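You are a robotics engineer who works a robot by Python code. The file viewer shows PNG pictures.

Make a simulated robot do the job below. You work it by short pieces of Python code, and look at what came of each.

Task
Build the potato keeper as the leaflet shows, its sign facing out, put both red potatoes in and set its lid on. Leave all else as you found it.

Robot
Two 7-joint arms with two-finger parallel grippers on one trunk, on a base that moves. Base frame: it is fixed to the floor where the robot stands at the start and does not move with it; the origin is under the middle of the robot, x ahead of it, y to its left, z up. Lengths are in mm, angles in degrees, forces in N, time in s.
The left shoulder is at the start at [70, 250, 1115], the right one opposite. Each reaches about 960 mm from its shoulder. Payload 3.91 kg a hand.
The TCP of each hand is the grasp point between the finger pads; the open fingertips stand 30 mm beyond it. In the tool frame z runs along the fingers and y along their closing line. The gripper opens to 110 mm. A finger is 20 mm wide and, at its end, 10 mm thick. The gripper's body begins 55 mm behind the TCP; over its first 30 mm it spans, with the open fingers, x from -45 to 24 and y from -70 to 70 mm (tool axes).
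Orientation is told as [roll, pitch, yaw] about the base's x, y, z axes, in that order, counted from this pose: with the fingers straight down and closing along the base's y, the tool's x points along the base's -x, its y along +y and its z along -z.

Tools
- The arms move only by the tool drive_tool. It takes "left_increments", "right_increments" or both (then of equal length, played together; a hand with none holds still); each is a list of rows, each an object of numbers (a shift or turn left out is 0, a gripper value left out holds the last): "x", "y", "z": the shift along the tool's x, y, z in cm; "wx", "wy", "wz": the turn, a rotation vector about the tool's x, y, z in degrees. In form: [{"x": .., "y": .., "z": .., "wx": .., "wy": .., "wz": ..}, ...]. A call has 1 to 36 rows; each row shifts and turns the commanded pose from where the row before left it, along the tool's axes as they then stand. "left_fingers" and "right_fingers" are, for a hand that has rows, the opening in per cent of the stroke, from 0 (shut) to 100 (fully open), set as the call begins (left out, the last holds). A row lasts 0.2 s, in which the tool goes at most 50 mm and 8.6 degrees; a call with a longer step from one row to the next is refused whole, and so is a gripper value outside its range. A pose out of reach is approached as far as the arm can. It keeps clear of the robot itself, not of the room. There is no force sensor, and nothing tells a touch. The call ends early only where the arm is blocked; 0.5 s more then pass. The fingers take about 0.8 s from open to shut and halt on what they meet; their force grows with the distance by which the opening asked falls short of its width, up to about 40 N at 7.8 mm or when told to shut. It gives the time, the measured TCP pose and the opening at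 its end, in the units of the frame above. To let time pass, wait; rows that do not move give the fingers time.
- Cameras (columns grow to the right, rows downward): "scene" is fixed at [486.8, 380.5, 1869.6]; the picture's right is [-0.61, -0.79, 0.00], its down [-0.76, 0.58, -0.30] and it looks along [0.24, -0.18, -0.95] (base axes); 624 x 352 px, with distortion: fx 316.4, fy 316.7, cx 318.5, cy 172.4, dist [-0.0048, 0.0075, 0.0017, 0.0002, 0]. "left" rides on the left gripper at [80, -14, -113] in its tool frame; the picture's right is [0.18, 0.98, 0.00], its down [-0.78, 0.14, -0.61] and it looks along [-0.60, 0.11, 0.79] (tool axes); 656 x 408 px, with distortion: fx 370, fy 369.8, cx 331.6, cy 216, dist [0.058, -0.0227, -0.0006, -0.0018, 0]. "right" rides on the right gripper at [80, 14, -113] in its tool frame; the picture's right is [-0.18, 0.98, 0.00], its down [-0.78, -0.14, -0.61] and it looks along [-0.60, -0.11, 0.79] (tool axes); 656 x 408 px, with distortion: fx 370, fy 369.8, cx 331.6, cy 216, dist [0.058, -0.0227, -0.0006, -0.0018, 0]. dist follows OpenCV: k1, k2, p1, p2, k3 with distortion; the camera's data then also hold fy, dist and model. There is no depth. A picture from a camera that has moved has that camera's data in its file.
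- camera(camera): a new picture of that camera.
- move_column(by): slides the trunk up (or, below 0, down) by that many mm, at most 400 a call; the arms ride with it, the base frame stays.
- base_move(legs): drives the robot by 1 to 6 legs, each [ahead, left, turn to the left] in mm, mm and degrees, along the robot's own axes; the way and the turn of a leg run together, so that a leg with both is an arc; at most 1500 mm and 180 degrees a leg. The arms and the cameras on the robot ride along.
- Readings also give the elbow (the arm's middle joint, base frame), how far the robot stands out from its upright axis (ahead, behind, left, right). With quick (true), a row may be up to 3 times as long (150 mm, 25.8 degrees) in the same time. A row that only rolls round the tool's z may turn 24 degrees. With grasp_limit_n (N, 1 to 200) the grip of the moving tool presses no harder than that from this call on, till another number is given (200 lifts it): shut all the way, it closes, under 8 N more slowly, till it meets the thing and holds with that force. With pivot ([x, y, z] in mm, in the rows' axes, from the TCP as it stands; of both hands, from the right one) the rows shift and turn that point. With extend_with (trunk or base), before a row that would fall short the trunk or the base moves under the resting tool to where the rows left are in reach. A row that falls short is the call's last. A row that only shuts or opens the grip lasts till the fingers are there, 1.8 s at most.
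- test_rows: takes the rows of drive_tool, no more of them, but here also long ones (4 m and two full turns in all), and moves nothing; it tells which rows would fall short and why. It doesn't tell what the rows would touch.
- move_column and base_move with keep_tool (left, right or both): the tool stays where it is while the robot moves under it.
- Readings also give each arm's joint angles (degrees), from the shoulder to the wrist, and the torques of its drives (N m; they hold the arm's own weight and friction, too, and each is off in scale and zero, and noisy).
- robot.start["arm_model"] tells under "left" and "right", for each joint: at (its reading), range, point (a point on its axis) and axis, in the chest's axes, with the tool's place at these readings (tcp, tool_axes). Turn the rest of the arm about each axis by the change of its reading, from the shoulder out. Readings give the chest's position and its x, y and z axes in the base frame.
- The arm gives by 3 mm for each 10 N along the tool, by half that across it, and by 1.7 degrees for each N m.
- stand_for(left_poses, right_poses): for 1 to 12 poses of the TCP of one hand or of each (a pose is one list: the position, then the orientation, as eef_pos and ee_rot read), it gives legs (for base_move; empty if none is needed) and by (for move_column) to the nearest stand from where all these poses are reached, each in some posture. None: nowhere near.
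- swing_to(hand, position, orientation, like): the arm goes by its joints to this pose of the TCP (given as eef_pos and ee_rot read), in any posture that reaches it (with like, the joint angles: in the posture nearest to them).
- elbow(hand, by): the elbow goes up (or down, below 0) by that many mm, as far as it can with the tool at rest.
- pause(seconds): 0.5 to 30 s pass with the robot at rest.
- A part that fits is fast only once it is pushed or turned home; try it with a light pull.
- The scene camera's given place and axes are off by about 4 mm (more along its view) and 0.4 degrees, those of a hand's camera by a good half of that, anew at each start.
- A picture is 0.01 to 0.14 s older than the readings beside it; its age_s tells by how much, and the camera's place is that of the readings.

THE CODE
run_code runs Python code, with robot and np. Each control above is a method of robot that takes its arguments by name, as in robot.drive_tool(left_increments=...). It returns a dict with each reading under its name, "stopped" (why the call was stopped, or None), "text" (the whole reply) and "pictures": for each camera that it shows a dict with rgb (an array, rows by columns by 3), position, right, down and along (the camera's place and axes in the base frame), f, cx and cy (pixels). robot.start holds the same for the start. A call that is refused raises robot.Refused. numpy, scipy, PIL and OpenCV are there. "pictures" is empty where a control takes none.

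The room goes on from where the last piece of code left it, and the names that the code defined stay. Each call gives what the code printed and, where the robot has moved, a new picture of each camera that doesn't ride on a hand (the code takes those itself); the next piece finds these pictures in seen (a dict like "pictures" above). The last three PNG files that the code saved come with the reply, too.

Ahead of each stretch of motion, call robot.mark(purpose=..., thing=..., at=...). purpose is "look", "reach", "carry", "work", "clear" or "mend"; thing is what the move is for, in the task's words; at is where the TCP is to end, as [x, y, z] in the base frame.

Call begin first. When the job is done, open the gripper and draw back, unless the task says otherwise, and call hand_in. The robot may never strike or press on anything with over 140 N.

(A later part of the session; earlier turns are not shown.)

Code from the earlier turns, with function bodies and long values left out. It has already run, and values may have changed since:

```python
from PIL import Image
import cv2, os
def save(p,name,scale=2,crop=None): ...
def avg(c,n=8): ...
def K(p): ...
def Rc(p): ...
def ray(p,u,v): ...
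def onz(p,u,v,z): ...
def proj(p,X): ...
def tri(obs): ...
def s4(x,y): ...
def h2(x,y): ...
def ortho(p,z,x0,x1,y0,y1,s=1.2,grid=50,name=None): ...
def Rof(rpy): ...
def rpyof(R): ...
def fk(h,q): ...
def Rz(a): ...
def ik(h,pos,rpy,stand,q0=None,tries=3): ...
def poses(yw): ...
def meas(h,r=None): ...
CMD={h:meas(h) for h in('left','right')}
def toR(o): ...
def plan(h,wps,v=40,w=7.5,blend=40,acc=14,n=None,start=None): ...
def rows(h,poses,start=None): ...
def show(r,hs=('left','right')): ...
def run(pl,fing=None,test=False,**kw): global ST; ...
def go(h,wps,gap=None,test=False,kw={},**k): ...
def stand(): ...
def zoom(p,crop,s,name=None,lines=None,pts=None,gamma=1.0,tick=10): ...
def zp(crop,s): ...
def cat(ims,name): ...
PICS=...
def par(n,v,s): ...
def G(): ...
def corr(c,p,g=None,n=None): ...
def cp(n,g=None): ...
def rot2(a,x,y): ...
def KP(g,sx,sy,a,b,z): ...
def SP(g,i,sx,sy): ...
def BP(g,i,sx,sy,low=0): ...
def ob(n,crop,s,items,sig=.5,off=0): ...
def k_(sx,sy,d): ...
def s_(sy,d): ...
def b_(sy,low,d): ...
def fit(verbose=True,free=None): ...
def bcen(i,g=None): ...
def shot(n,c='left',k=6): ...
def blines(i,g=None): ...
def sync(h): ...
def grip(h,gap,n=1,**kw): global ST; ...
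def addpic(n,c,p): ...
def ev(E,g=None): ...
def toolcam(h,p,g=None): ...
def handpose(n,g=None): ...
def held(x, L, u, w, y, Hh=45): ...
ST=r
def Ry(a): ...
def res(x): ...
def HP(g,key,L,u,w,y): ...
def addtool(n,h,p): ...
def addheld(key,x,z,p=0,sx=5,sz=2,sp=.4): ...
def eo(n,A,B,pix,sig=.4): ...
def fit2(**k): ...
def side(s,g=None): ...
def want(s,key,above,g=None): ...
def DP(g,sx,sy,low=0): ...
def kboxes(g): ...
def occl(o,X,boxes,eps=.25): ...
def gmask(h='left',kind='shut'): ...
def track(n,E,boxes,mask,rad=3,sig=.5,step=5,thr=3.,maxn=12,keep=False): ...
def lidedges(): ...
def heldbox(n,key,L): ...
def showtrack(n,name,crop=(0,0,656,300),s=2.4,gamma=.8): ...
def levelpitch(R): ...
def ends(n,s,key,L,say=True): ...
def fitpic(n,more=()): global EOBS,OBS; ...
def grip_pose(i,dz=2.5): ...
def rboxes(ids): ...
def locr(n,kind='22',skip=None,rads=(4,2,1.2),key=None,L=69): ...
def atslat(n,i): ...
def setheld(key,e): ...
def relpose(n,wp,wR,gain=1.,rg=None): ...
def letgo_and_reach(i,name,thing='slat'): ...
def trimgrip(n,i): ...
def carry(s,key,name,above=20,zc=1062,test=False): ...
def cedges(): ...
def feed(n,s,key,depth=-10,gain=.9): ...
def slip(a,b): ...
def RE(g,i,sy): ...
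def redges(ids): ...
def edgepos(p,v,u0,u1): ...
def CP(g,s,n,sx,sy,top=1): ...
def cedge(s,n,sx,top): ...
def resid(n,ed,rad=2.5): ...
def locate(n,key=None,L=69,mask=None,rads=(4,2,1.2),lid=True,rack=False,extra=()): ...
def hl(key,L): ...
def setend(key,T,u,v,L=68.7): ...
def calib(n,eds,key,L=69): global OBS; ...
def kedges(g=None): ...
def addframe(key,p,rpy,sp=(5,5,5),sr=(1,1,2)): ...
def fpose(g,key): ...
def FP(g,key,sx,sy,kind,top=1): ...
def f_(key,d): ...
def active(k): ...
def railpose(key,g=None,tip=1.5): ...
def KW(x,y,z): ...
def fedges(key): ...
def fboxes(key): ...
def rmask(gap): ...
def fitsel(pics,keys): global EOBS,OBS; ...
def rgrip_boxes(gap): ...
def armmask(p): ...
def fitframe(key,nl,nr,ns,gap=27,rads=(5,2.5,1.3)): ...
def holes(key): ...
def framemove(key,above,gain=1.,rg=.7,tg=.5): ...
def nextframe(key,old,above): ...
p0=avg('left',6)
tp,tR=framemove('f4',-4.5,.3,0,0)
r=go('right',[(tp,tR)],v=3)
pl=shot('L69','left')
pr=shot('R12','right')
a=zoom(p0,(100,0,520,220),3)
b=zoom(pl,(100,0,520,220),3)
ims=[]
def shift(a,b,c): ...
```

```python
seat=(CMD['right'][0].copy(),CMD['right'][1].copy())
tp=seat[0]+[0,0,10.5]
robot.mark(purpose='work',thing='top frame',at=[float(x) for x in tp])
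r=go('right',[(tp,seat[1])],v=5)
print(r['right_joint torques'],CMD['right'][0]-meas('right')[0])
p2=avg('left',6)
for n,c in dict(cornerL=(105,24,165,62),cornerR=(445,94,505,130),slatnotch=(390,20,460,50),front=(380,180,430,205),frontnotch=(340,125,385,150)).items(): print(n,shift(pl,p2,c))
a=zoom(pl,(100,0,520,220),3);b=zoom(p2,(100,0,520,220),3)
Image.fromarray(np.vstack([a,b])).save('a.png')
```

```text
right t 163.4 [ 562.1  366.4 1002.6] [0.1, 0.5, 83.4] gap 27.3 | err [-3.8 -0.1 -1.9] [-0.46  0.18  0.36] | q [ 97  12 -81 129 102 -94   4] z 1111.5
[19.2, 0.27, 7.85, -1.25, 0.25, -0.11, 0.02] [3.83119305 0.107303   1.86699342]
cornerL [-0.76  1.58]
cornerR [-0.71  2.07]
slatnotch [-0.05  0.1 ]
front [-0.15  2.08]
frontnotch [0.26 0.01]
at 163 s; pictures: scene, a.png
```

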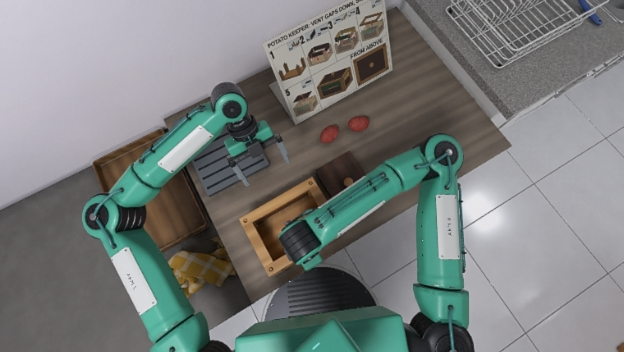

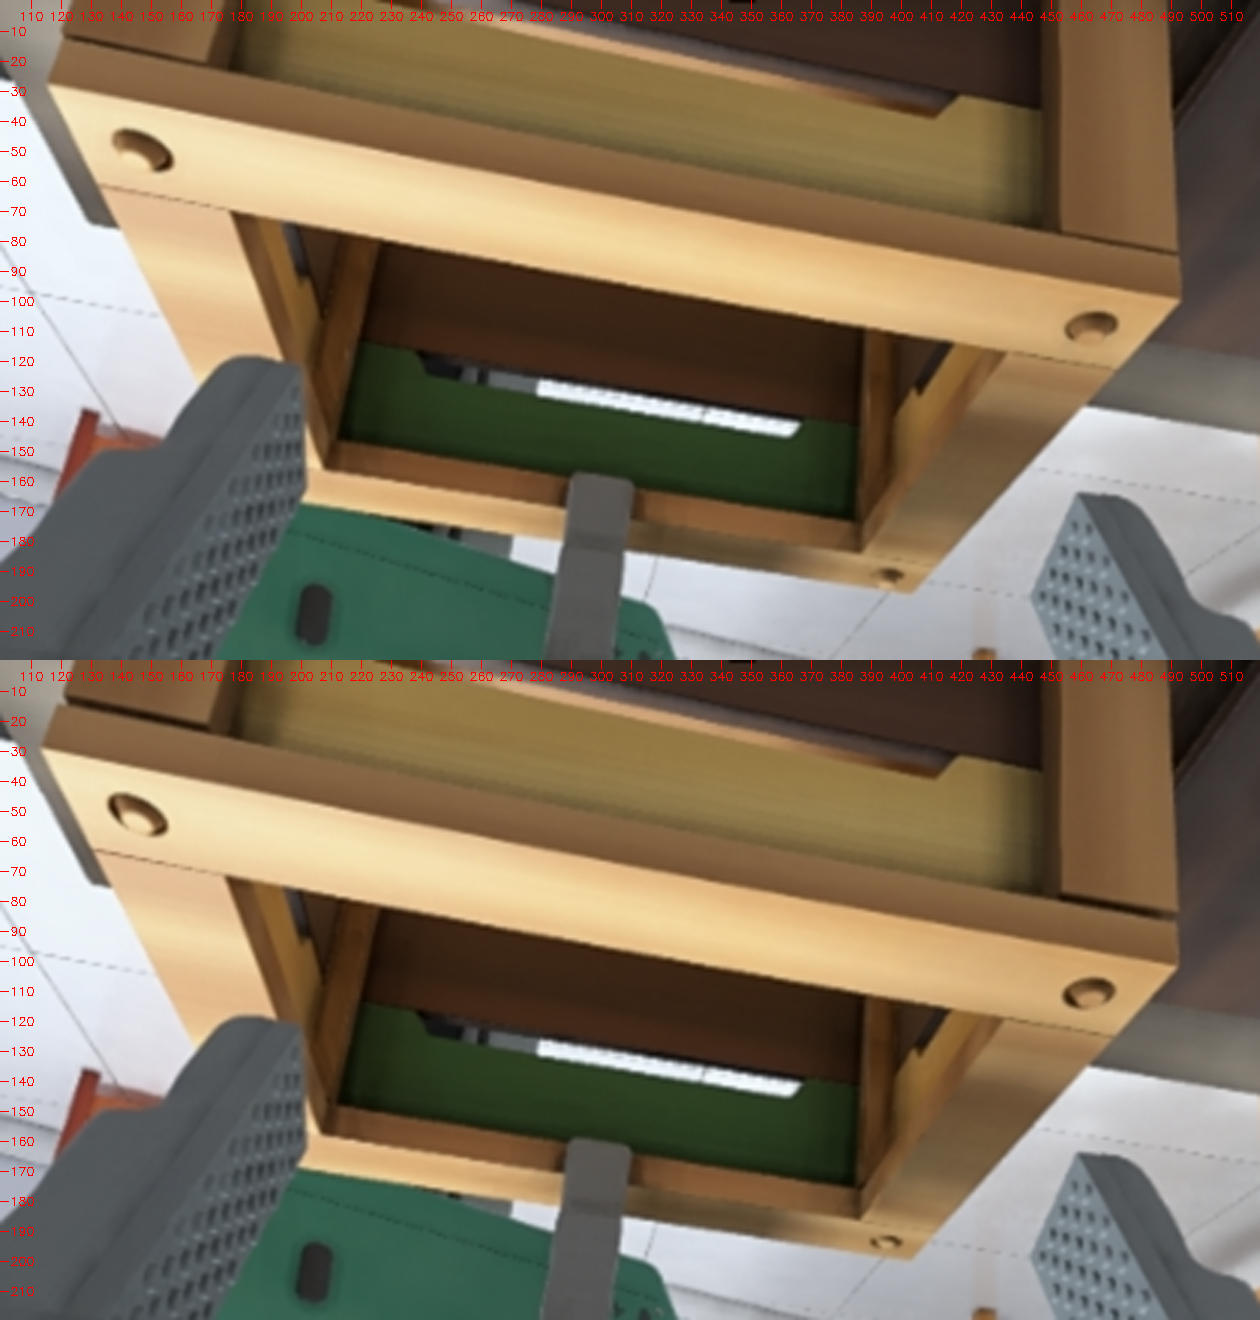

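```python
tp=seat[0]+[0,0,-6]
robot.mark(purpose='work',thing='top frame',at=[float(x) for x in tp])
r=go('right',[(tp,seat[1])],v=5)
print(r['right_joint torques'],CMD['right'][0]-meas('right')[0])
p3=avg('left',6)
for n,c in dict(cornerL=(105,24,165,62),cornerR=(445,94,505,130),slatnotch=(390,20,460,50),front=(380,180,430,205),frontnotch=(340,125,385,150)).items(): print(n,shift(pl,p3,c))
ims=[]
for p in (pl,p3):
    ims.append(np.hstack([zoom(p,(110,0,190,70),8,gamma=.7),zoom(p,(425,55,505,125),8,gamma=.7)]))
Image.fromarray(np.vstack(ims)).save('a.png')
s=avg('scene',8);zoom(s,(260,0,400,130),9,'b.png',tick=1000)
```

```text
right t 164.3 [562.8 366.9 998.4] [-0.5, 0.4, 83.3] gap 27.4 | err [-3.1  0.4 10.4] [-0.43 -0.42  0.27] | q [ 97  13 -82 130 101 -93   4] z 1113.2
[8.83, -0.44, -4.36, 2.02, 0.04, 0.53, 0.16] [  3.13119305  -0.392697   -10.43300658]
cornerL [-1.23 -1.88]
cornerR [-0.26 -1.75]
slatnotch [ 0.3  -1.26]
front [-0.32 -0.62]
frontnotch [ 0.28 -0.5 ]
at 164 s; pictures: scene, a.png, b.png
```

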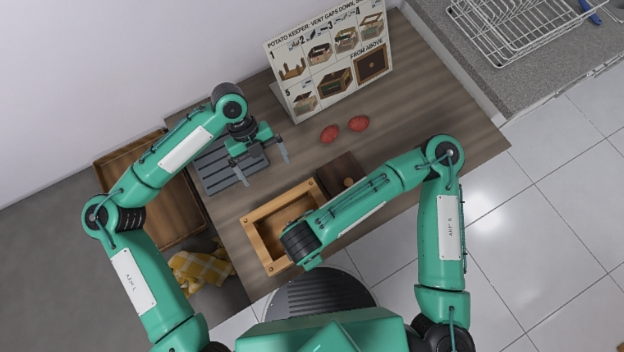

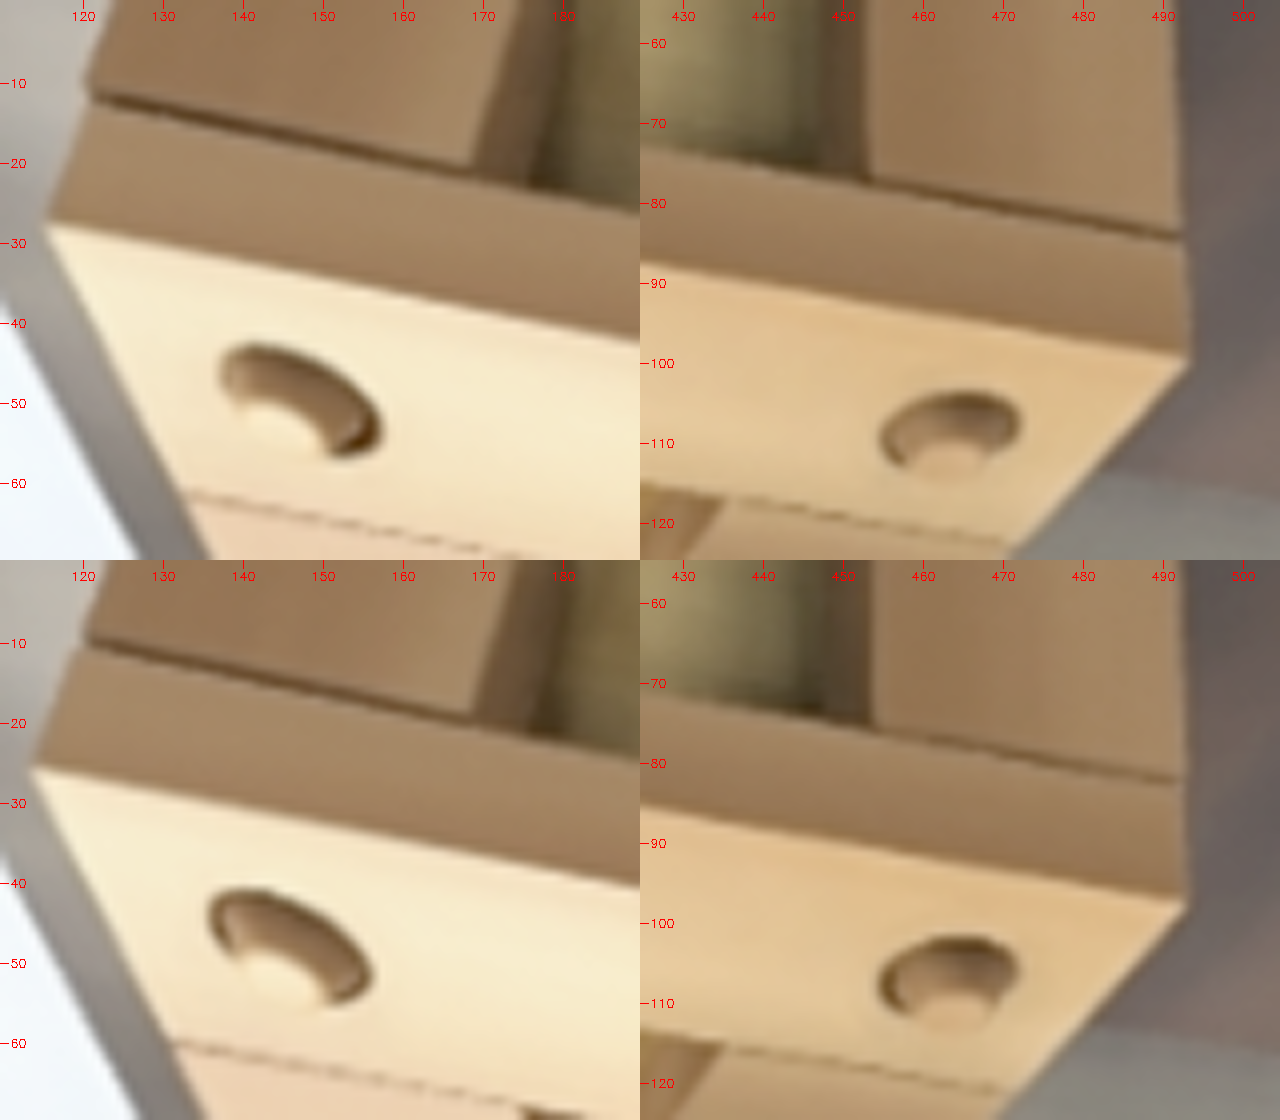

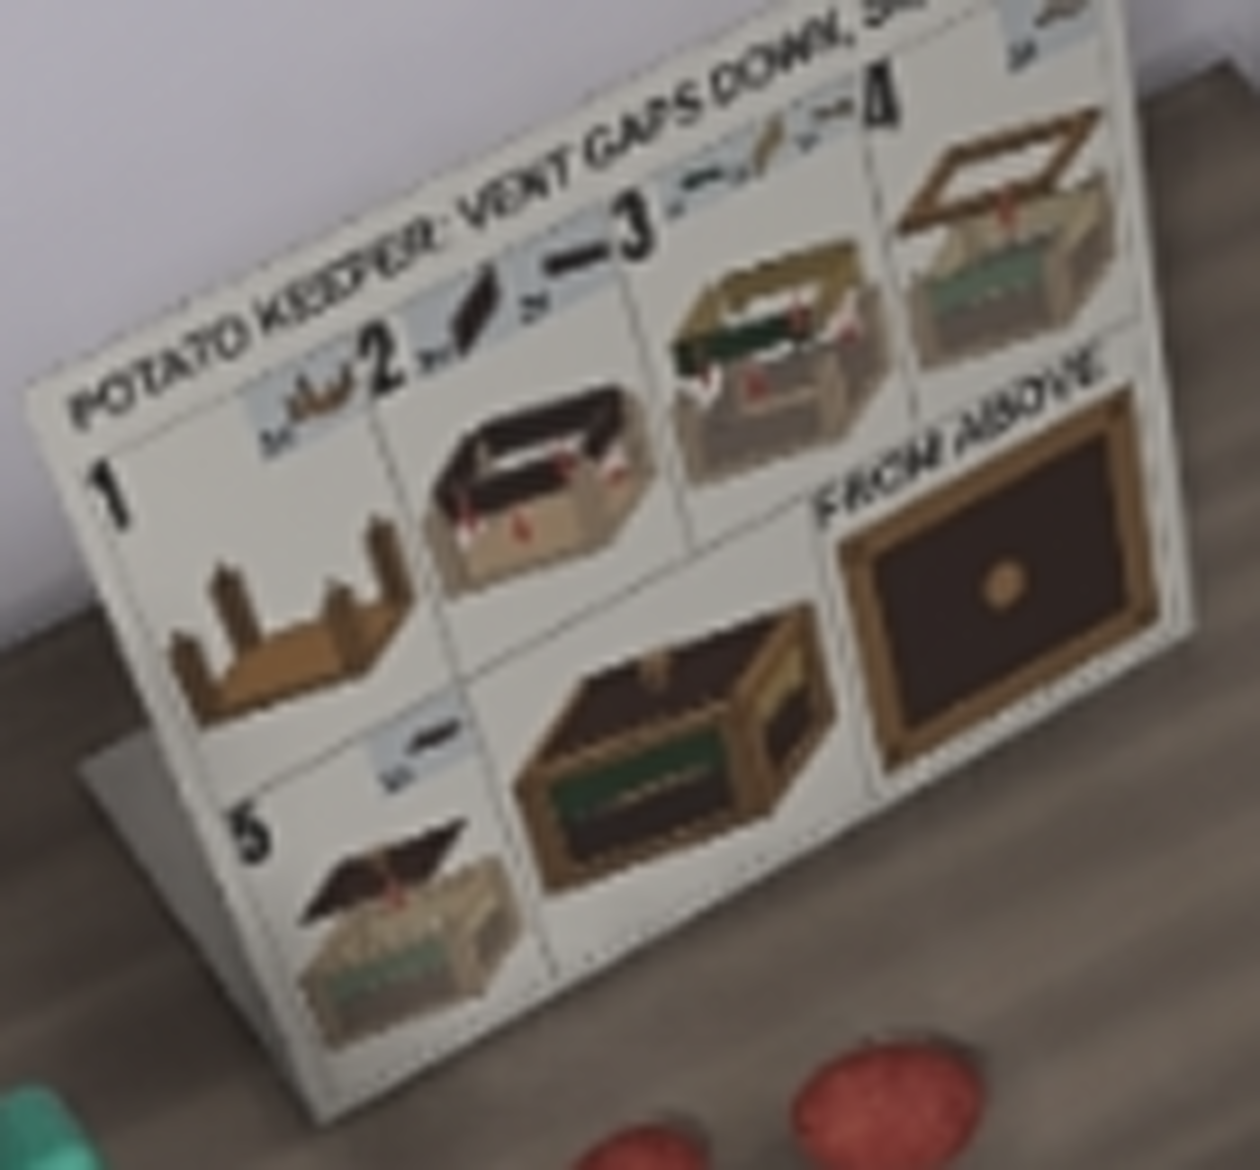

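```python
sc=corr('scene',s)
zoom(s,(305,100,385,160),14,'a.png')
g=G();print({k:round(g[k],2) for k in('zt','kx','ky','kw','lx','ly','lw','la','lb','lz','kh') if k in g})
# which earlier pictures see the potatoes
for n in PICS:
    p=cp(n);X=np.array([[820,79,888],[790,-27,888.]])
    if ((X-p['position'])@Rc(p)[2]).min()<10: continue
    uv=proj(p,X);H,W=p['rgb'].shape[:2]
    if PICS[n][0]!='scene' and ((uv[:,0]>0)&(uv[:,0]<W)&(uv[:,1]>0)&(uv[:,1]<H)).any(): print(n,uv.round().tolist())
```

```text
{'zt': np.float64(861.72), 'kx': np.float64(639.39), 'ky': np.float64(356.01), 'kw': np.float64(-7.08), 'lx': np.float64(650.46), 'ly': np.float64(131.86), 'lw': np.float64(-6.61), 'la': np.float64(96.4), 'lb': np.float64(67.61), 'lz': np.float64(10.83), 'kh': np.float64(22.49)}
R0 [[421.0, 326.0], [345.0, 321.0]]
R1 [[273.0, 275.0], [201.0, 300.0]]
L2 [[206.0, 343.0], [196.0, 381.0]]
L3 [[215.0, 390.0], [204.0, 431.0]]
L8 [[333.0, 239.0], [310.0, 261.0]]
L9 [[328.0, 286.0], [306.0, 300.0]]
L16 [[102.0, 389.0], [107.0, 435.0]]
L21 [[559.0, 90.0], [376.0, 196.0]]
L22 [[332.0, 211.0], [80.0, 302.0]]
L23 [[379.0, 187.0], [152.0, 276.0]]
L24 [[60.0, 348.0], [-260.0, 414.0]]
L28 [[535.0, 336.0], [483.0, 381.0]]
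L29 [[542.0, 349.0], [488.0, 395.0]]
L30 [[548.0, 360.0], [492.0, 405.0]]
L34 [[27.0, 381.0], [42.0, 428.0]]
L35 [[411.0, 323.0], [374.0, 373.0]]
L36 [[414.0, 333.0], [375.0, 383.0]]
L37 [[416.0, 345.0], [376.0, 394.0]]
L41 [[411.0, 325.0], [374.0, 374.0]]
L42 [[414.0, 337.0], [375.0, 386.0]]
L43 [[415.0, 344.0], [375.0, 393.0]]
L44 [[421.0, 378.0], [377.0, 426.0]]
L47 [[534.0, 336.0], [482.0, 382.0]]
L48 [[542.0, 350.0], [488.0, 395.0]]
L49 [[547.0, 360.0], [491.0, 405.0]]
L50 [[563.0, 391.0], [501.0, 435.0]]
L51 [[564.0, 392.0], [501.0, 436.0]]
L57 [[219.0, 332.0], [223.0, 277.0]]
L60 [[610.0, 62.0], [452.0, 168.0]]
L61 [[361.0, 197.0], [105.0, 290.0]]
L62 [[37.0, 355.0], [-294.0, 418.0]]
R3 [[367.0, 402.0], [322.0, 362.0]]
at 164 s; pictures: a.png
```

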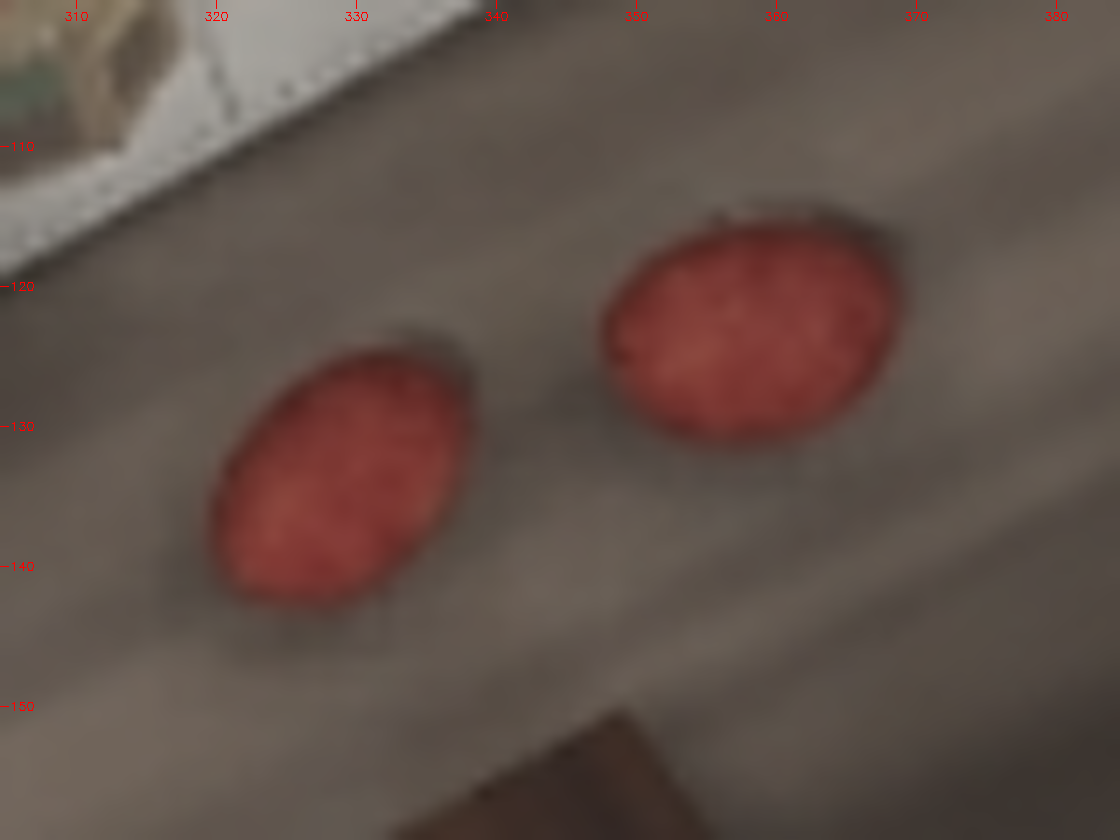

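```python
from scipy.optimize import least_squares
def redmask(p,th=.5):
    im=p['rgb'].astype(np.float32);im=cv2.GaussianBlur(im,(0,0),.6)
    return (im[...,0]/(im.sum(2)+1e-3))
def potpts(p,X,th=.45):
    q=redmask(p);S=4;qq=cv2.resize(q,None,fx=S,fy=S,interpolation=cv2.INTER_CUBIC)
    m=(qq>th).astype(np.uint8);m=cv2.morphologyEx(m,cv2.MORPH_OPEN,np.ones((9,9),np.uint8))
    nl,lab=cv2.connectedComponents(m);u,v=proj(p,X)[0];H,W=q.shape
    if not(0<u<W-1 and 0<v<H-1): return None
    l=lab[int(v*S),int(u*S)]
    if l==0: return None
    c=max(cv2.findContours((lab==l).astype(np.uint8),cv2.RETR_EXTERNAL,cv2.CHAIN_APPROX_NONE)[0],key=len)[:,0]
    c=(c+.5)/S-.5;c=c[(c[:,0]>2)&(c[:,0]<W-3)&(c[:,1]>2)&(c[:,1]<H-3)]
    return c[::max(1,len(c)//50)]
def potfit(ps,X0,yaw0=0):
    D=[]
    for n,p in ps:
        c=potpts(p,X0)
        if c is None or len(c)<15: continue
        D.append((n,p,np.array([ray(p,*a) for a in c]),c))
    def res(x,sep=False):
        o=[]
        for n,p,d,c in D:
            R=Rz(x[3]);A=np.diag(1/x[4:7])@R.T;oo=A@(p['position']-x[:3]);dd=d@A.T;dd/=np.linalg.norm(dd,axis=1)[:,None]
            o.append((np.linalg.norm(np.cross(oo,dd),axis=1)-1)*27)
        return o if sep else np.r_[np.concatenate(o),(x[2]-x[6]-G()['zt'])*3]
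    r=least_squares(res,np.r_[X0,yaw0,27,36,25],loss='cauchy',f_scale=1.)
    print(r.x.round(1),[(D[i][0],round(float(np.median(np.abs(e))),1)) for i,e in enumerate(res(r.x,True))]);return r.x,D
ps=[('S',sc)]+[(n,cp(n)) for n in('L21','L22','L23','L60','L61','L57','L35','L28','R1')]
PA,DA=potfit(ps,[820,79,888]);PB,DB=potfit(ps,[790,-27,888])
ims=[]
for n in('L21','L23','L60','L61'):
    im=cp(n)['rgb'].copy()
    for D in(DA,DB):
        for m,p,d,c in D:
            if m==n:
                for a in c: cv2.circle(im,(int(round(a[0])),int(round(a[1]))),1,(0,255,255),-1)
    ims.append(im)
Image.fromarray(np.vstack([np.hstack(ims[:2]),np.hstack(ims[2:])])).save('a.png')
```

```text
[830.3  66.6 861.7  13.3  25.9  39.1  -0.1] [('S', 0.3)]
[798.9 -39.7 862.4 -16.4  29.3  38.1   0.7] [('S', 0.3), ('L60', 302.0)]
at 164 s; pictures: a.png
```

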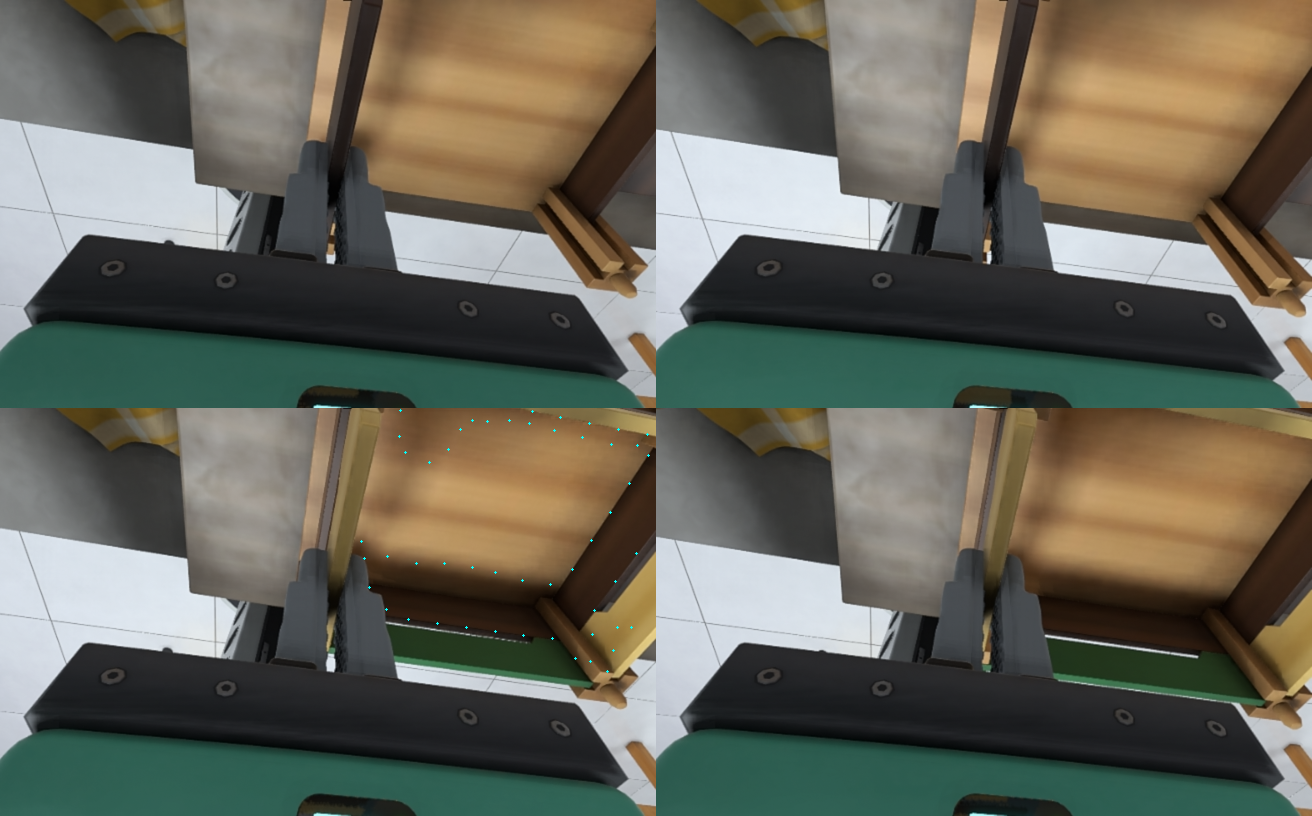

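```python
def potfit(ps,X0,yaw0=0,th=.45):
    D=[]
    for n,p in ps:
        c=potpts(p,X0,th)
        if c is None or len(c)<15: continue
        D.append((n,p,np.array([ray(p,*a) for a in c]),c))
    zt=G()['zt']
    def res(x,sep=False):
        o=[]
        for n,p,d,c in D:
            R=Rz(x[3]);A=np.diag(1/x[4:7])@R.T;oo=A@(p['position']-x[:3]);dd=d@A.T;dd/=np.linalg.norm(dd,axis=1)[:,None]
            o.append((np.linalg.norm(np.cross(oo,dd),axis=1)-1)*27*(.5 if n=='S' else 1))
        return o if sep else np.r_[np.concatenate(o),(x[2]-x[6]-zt)*2,(x[6]-.93*x[4])*.7]
    r=least_squares(res,np.r_[X0,yaw0,27,36,25],loss='soft_l1',f_scale=1.)
    print(r.x.round(1),[(D[i][0],round(float(np.median(np.abs(e))),1)) for i,e in enumerate(res(r.x,True))]);return r.x,D
PA,DA=potfit([('S',sc)],[820,79,888]);PB,DB=potfit([('S',sc)],[790,-27,888])
c0,cR=CMD['right']
hov=np.r_[PA[:2]+[3,0],1010]
wps=[(c0+[0,0,14],cR,6),(c0+[0,0,70],cR,25),((720,230,1060),Rof([0,0,92])),(hov,Rof([0,0,90+PA[3]]))]
go('right',wps,test=True,blend=25)
print(ik('right',np.r_[PA[:2],905],[0,0,90+PA[3]],stand(),ST['right_joint angles']))
print(ik('right',np.r_[PB[:2],905],[0,0,90+PB[3]],stand(),ST['right_joint angles']))
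```

```text
[822.4  73.8 884.6   9.5  24.6  37.2  22.9] [('S', 0.2)]
[791.4 -29.7 886.3 -23.9  26.4  36.5  24.6] [('S', 0.2)]
17 rows every row is in reach
(array([ 92.57041829,  23.32832619, -97.26500609,  77.43837312,
        93.75835777, -84.61558179, -76.10284877]), np.float64(0.0029588872735198442), np.float64(30.384418208409784))
(array([ 93.1508587 ,  31.85771723, -98.5151193 ,  74.90281834,
        94.4302232 , -84.29725025, -53.84316417]), np.float64(0.001046399693723103), np.float64(30.70274974778306))
at 164 s; pictures: scene
```

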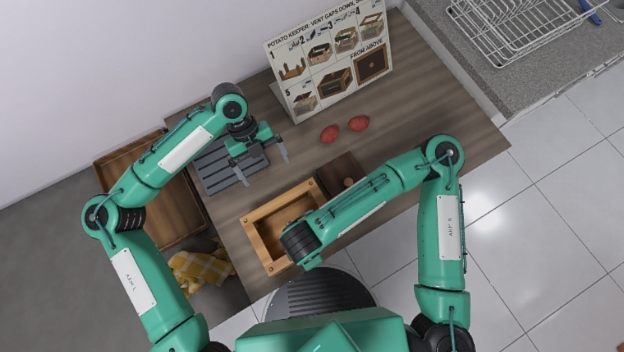

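```python
c0,cR=CMD['right']
robot.mark(purpose='clear',thing='top frame',at=[563,366,1050])
go('right',[(c0+[0,0,13],cR)],v=8)
c0,cR=CMD['right']
hov=np.r_[PA[:2]+[3,0],1000]
pl_=plan('right',[(c0+[0,0,62],cR,25),((665,165,1058),Rof([0,0,90])),(hov,Rof([0,0,90+PA[3]]))],blend=28)
pl_=[CMD['right']]*2+pl_
print([p.round().tolist() for p,_ in pl_])
k=next(i for i,(p,_) in enumerate(pl_) if p[2]>1040)
grip('right',76)
robot.mark(purpose='reach',thing='red potato',at=[float(PA[0]),float(PA[1]),904.])
run({'right':pl_[2:]})
pr=shot('R13','right');pL=shot('L70','left')
save(pr,'a.png',2)
ims=[]
for p in (p3,pL):
    ims.append(np.hstack([zoom(p,(110,0,190,70),8,gamma=.7),zoom(p,(425,55,505,125),8,gamma=.7)]))
Image.fromarray(np.vstack(ims)).save('b.png');save(pL,'c.png',2)
```

```text
right t 165.2 [563.1 366.3 999.8] [-0.3, 0.2, 83.4] gap 27.3 | err [-2.8 -0.2 -1.2] [-0.21 -0.25  0.37] | q [ 97  13 -82 130 101 -93   4] z 1112.8
[[566.0, 367.0, 1001.0], [566.0, 367.0, 1001.0], [566.0, 367.0, 1011.0], [566.0, 367.0, 1034.0], [569.0, 360.0, 1056.0], [582.0, 333.0, 1062.0], [600.0, 298.0, 1061.0], [617.0, 263.0, 1060.0], [634.0, 228.0, 1060.0], [651.0, 194.0, 1059.0], [673.0, 162.0, 1054.0], [705.0, 142.0, 1044.0], [737.0, 124.0, 1032.0], [769.0, 106.0, 1020.0], [799.0, 89.0, 1010.0], [817.0, 78.0, 1003.0], [825.0, 74.0, 1000.0]]
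right t 165.9 [561.3 365.3 997.6] [-0.2, 0.1, 83.3] gap 76.0 | err [-4.6 -1.2 -3.4] [-0.1  -0.16  0.27] | q [ 97  13 -82 130 101 -93   4] z 1113.2
right t 169.5 [821.7  75.2 996.2] [0.1, 0.1, 99.6] gap 76.0 | err [-3.7  1.4 -3.8] [-0.12  0.08  0.11] | q [ 94  23 -84  77  91 -98 -76] z 1114.8
at 169 s; pictures: scene, a.png, b.png, c.png
```

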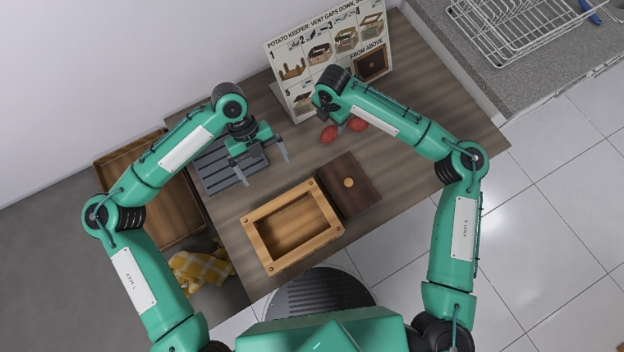

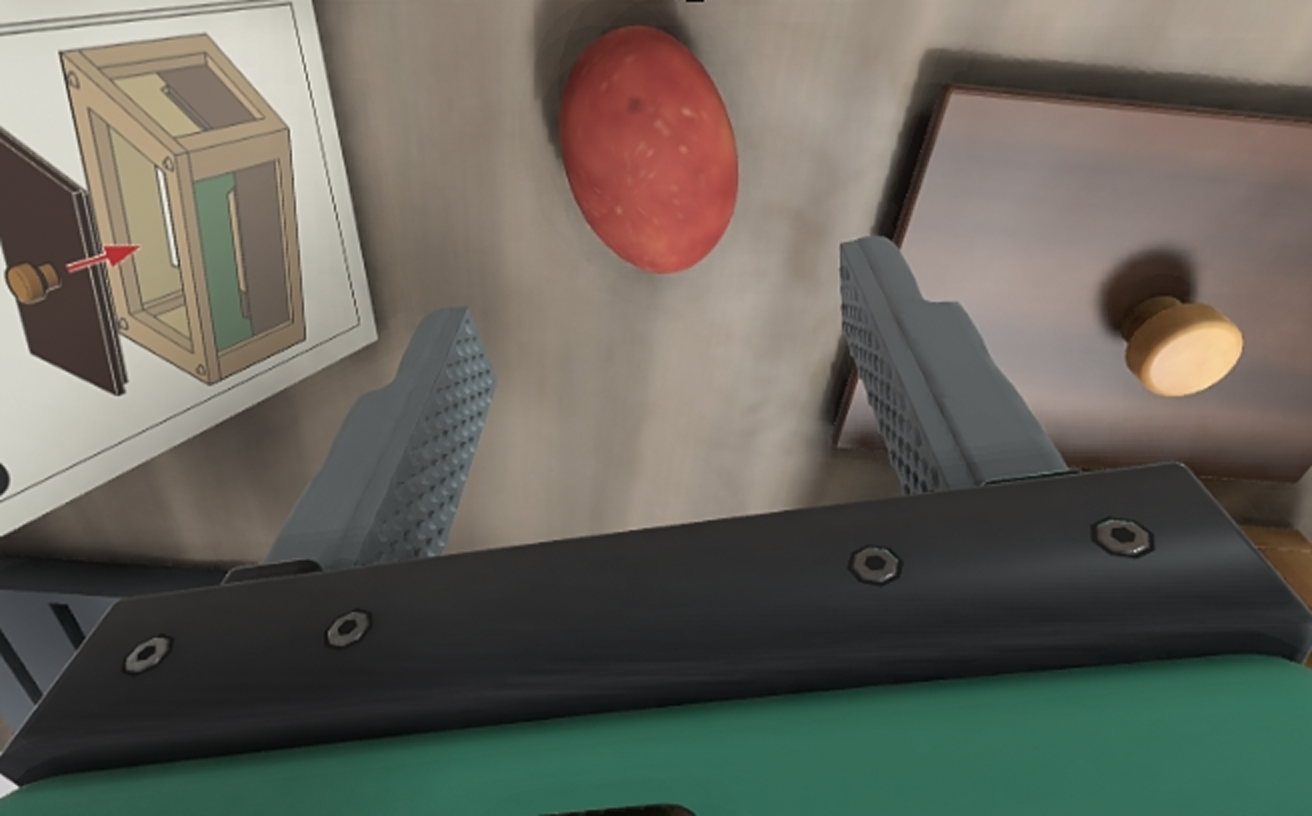

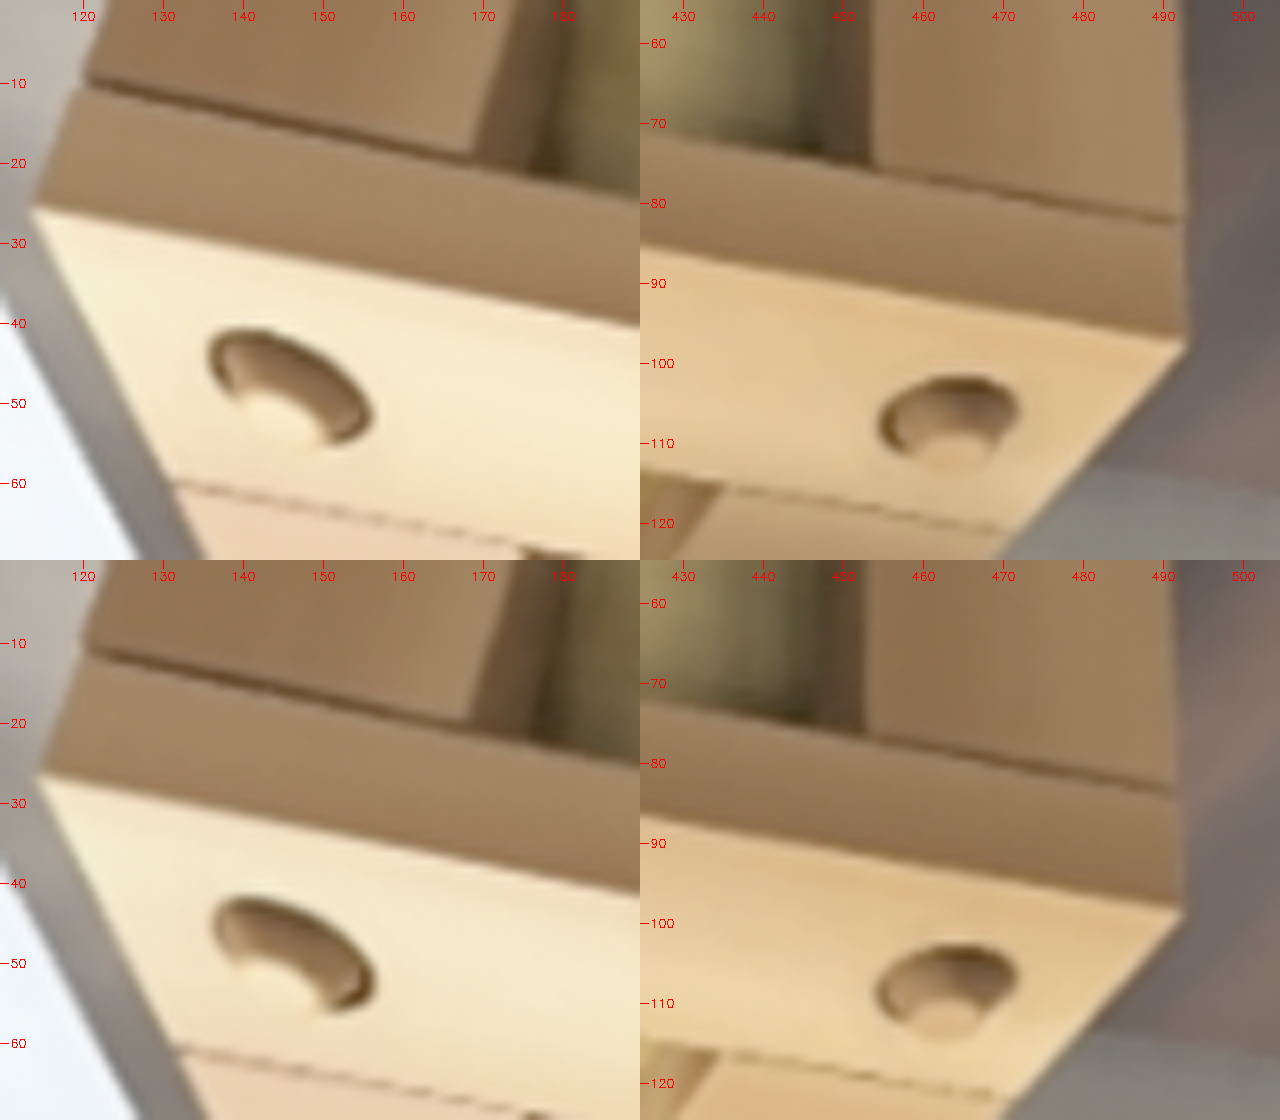

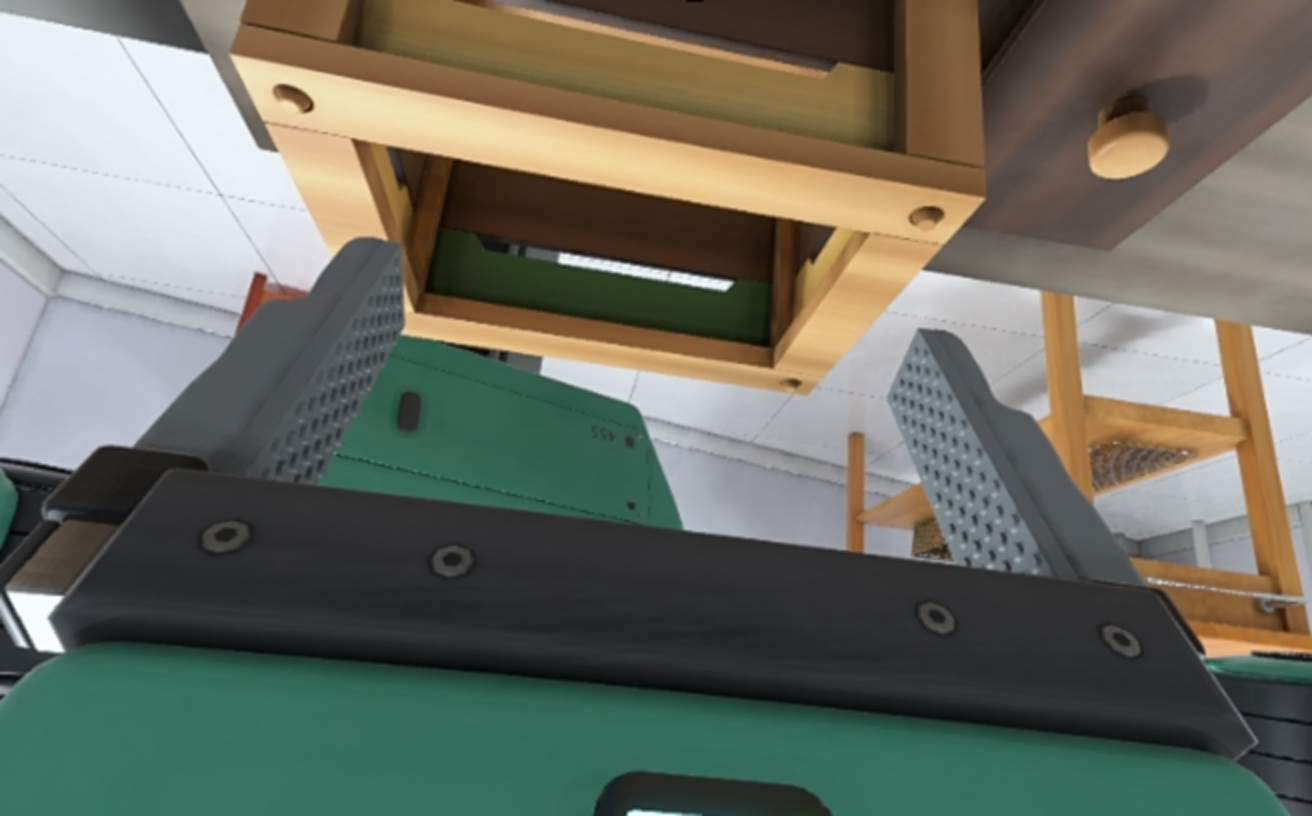

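```python
PA2,DA=potfit([('S',sc),('R13',cp('R13'))],PA[:3],PA[3],th=.45)
PA3,_=potfit([('R13',cp('R13'))],PA[:3],PA[3],th=.45)
print(handpose('R13')[0],rpyof(handpose('R13')[1]))
im=zoom(cp('R13'),(260,0,400,150),6,lines=lidedges_lines if 0 else None)
for n,p,d,c in DA:
    if n=='R13':
        for a in c: cv2.circle(im,(int((a[0]-260+.5)*6),int((a[1]+.5)*6)),2,(0,255,255),-1)
Image.fromarray(im).save('a.png')
```

```text
[822.7  70.5 879.6  13.3  25.6  36.3  18. ] [('S', 0.6), ('R13', 0.3)]
[822.3  68.2 884.9  14.9  24.9  34.8  23.2] [('R13', 0.1)]
[820.43873407  74.32928261 996.76632087] [ 0.31466363  0.04191691 99.61796681]
at 169 s; pictures: a.png
```

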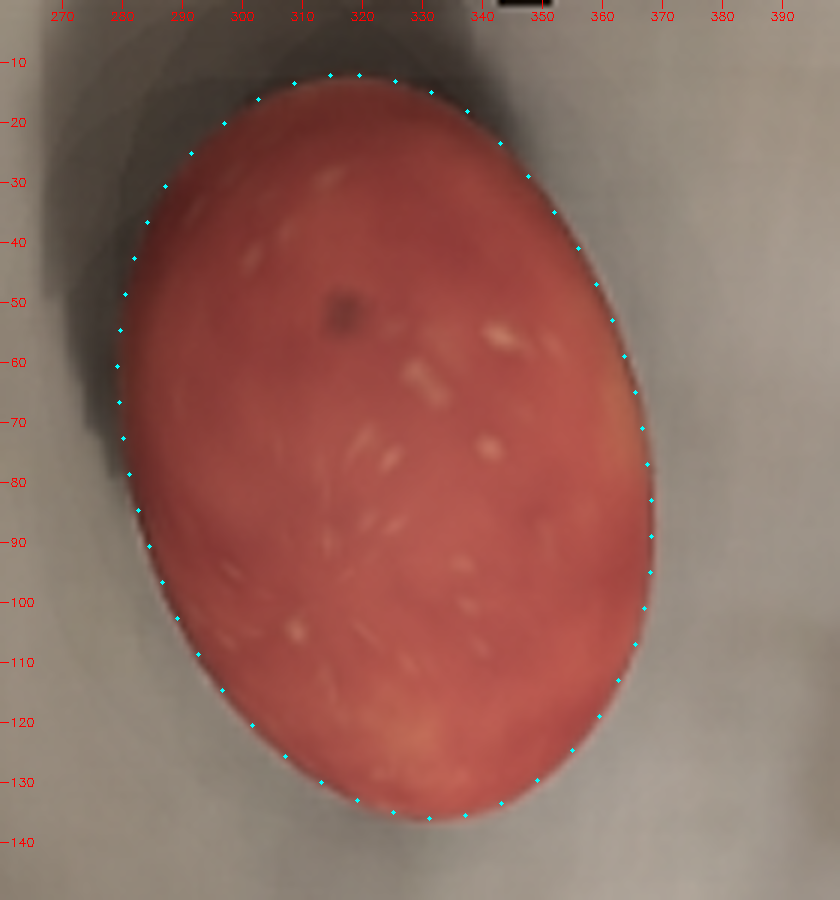

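```python
gp=np.array([822.4,69.0,903.]);gR=Rof([0,0,104.3])
tp,tR=relpose('R13',gp,gR,1.,1.)
print(tp,rpyof(tR))
robot.mark(purpose='reach',thing='red potato',at=gp.tolist())
c0=CMD['right'][0]
go('right',[(np.r_[tp[:2],960],tR),(tp,tR,18)],blend=15)
grip('right',0,grasp_limit_n=25)
pr=shot('R14','right');save(pr,'a.png',2)
print(handpose('R14')[0])
```

```text
[827.32934455  68.4329059  906.23367913] [ -0.31456578  -0.04264503 104.16751597]
right t 171.0 [825.7  70.7 904.9] [-0.2, -0.1, 104.5] gap 76.0 | err [-1.6  2.3 -1.3] [0.03 0.13 0.33] | q [ 86  23 -87  77  86 -91 -82] z 1116.7
right t 172.7 [825.6  70.2 904.6] [-0.2, 0.0, 104.5] gap 49.8 | err [-1.7  1.8 -1.6] [-0.07  0.1   0.33] | q [ 87  23 -88  77  87 -90 -82] z 1116.8
[823.36100569  67.78223652 904.07089096]
at 173 s; pictures: scene, a.png
```

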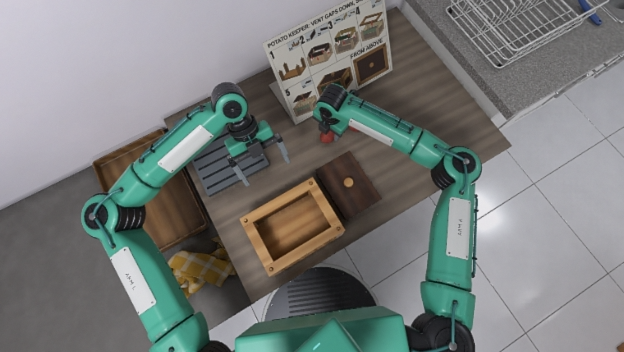

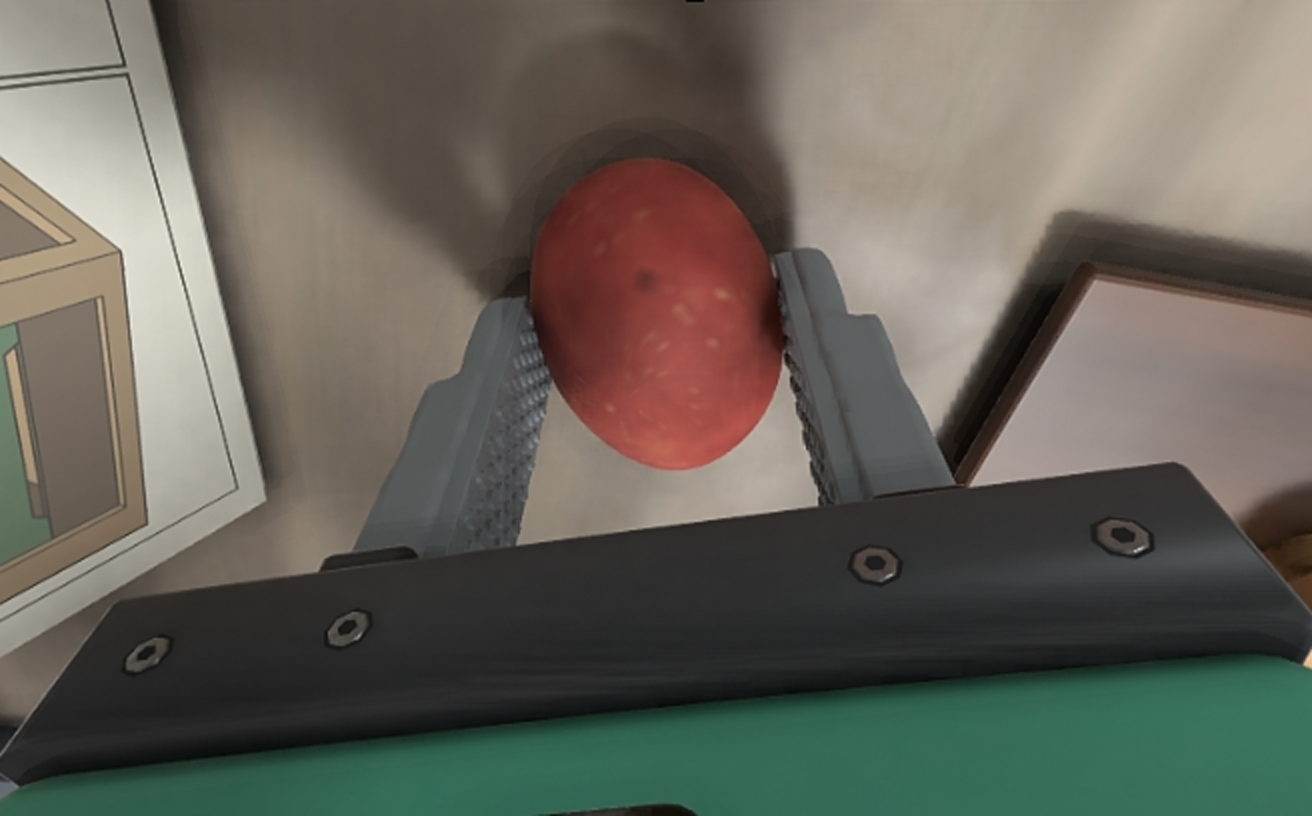

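```python
PA4,_=potfit([('R13',cp('R13')),('R14',cp('R14'))],PA2[:3],14,th=.45)
hp,hR=handpose('R14');print('potato in tool',(hR.T@(PA4[:3]-hp)).round(1))
print('R12',handpose('R12')[0],'R11',handpose('R11')[0])
off=np.array([4.,0.5,3.2]);kR=Rof([0,0,90+G()['kw']])
c0,cR=CMD['right'];tp=KW(0,42,927.5)+off
robot.mark(purpose='carry',thing='red potato',at=[float(x) for x in KW(0,42,927.5)])
wps=[(c0+[0,0,70],cR,30),((700,150,1055),Rof([0,0,92])),((648,260,1058),kR),(np.r_[tp[:2],1058],kR),(np.r_[tp[:2],960],kR,28),(tp,kR,12)]
pl_=plan('right',wps,blend=30);print([p.round().tolist() for p,_ in pl_])
run({'right':pl_},test=True)
```

```text
[822.4  71.1 876.5  14.8  26.   36.8  14.9] [('R13', 0.2), ('R14', 0.2)]
potato in tool [-3.5  0.2 27.6]
R12 [561.98468323 364.90939367 998.27760182] R11 [562.25743471 364.87279386 999.40796821]
[[827.0, 68.0, 916.0], [827.0, 68.0, 939.0], [824.0, 71.0, 967.0], [805.0, 83.0, 990.0], [776.0, 101.0, 1008.0], [748.0, 119.0, 1025.0], [720.0, 138.0, 1043.0], [695.0, 164.0, 1054.0], [678.0, 197.0, 1056.0], [661.0, 232.0, 1057.0], [650.0, 268.0, 1058.0], [648.0, 306.0, 1058.0], [648.0, 344.0, 1058.0], [648.0, 381.0, 1056.0], [649.0, 397.0, 1036.0], [649.0, 398.0, 1010.0], [649.0, 398.0, 983.0], [649.0, 398.0, 962.0], [649.0, 398.0, 951.0], [649.0, 398.0, 939.0], [649.0, 398.0, 931.0]]
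21 rows every row is in reach
at 173 s; pictures: scene
```

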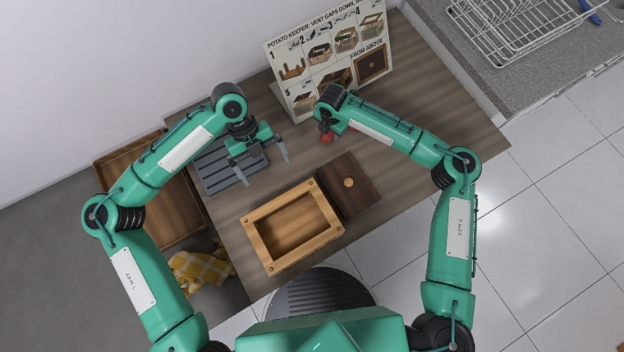

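```python
def potin(n,w):
    c=cp(n);hp,hR=handpose(n);pts=potpts(c,hp+hR@[0,0,20.]);d=np.array([ray(c,*a) for a in pts])@hR;o=hR.T@(c['position']-hp)
    def res(x):
        A=np.diag(1/np.array([x[4],w/2,x[5]]))@Rz(x[3]).T;oo=A@(o-x[:3]);dd=d@A.T;dd/=np.linalg.norm(dd,axis=1)[:,None]
        return np.r_[(np.linalg.norm(np.cross(oo,dd),axis=1)-1)*27,(x[5]-22)*.2]
    r=least_squares(res,[0,0,20,0,35,22],loss='soft_l1');print(w,r.x.round(1),np.median(np.abs(r.fun)).round(2));return r.x
for w in(49.8,50.5,52): potin('R14',w)
hp,hR=handpose('R14');L=[]
for s_ in(-1,1):
    q=[hp+hR@np.array([x,s_*24.9,z]) for x,z in((10,-10),(10,30),(-10,30),(-10,-10))];L+=[(q[i],q[i+1]) for i in range(3)]
zoom(cp('R14'),(220,60,440,260),6,'a.png',lines=L)
```

```text
49.8 [ 0.4  1.  23.3 -3.4 34.1 22. ] 0.23
50.5 [-0.6  0.8 25.1 -3.3 34.6 22. ] 0.23
52 [-3.   0.3 29.  -3.1 35.8 22. ] 0.23
at 173 s; pictures: a.png
```

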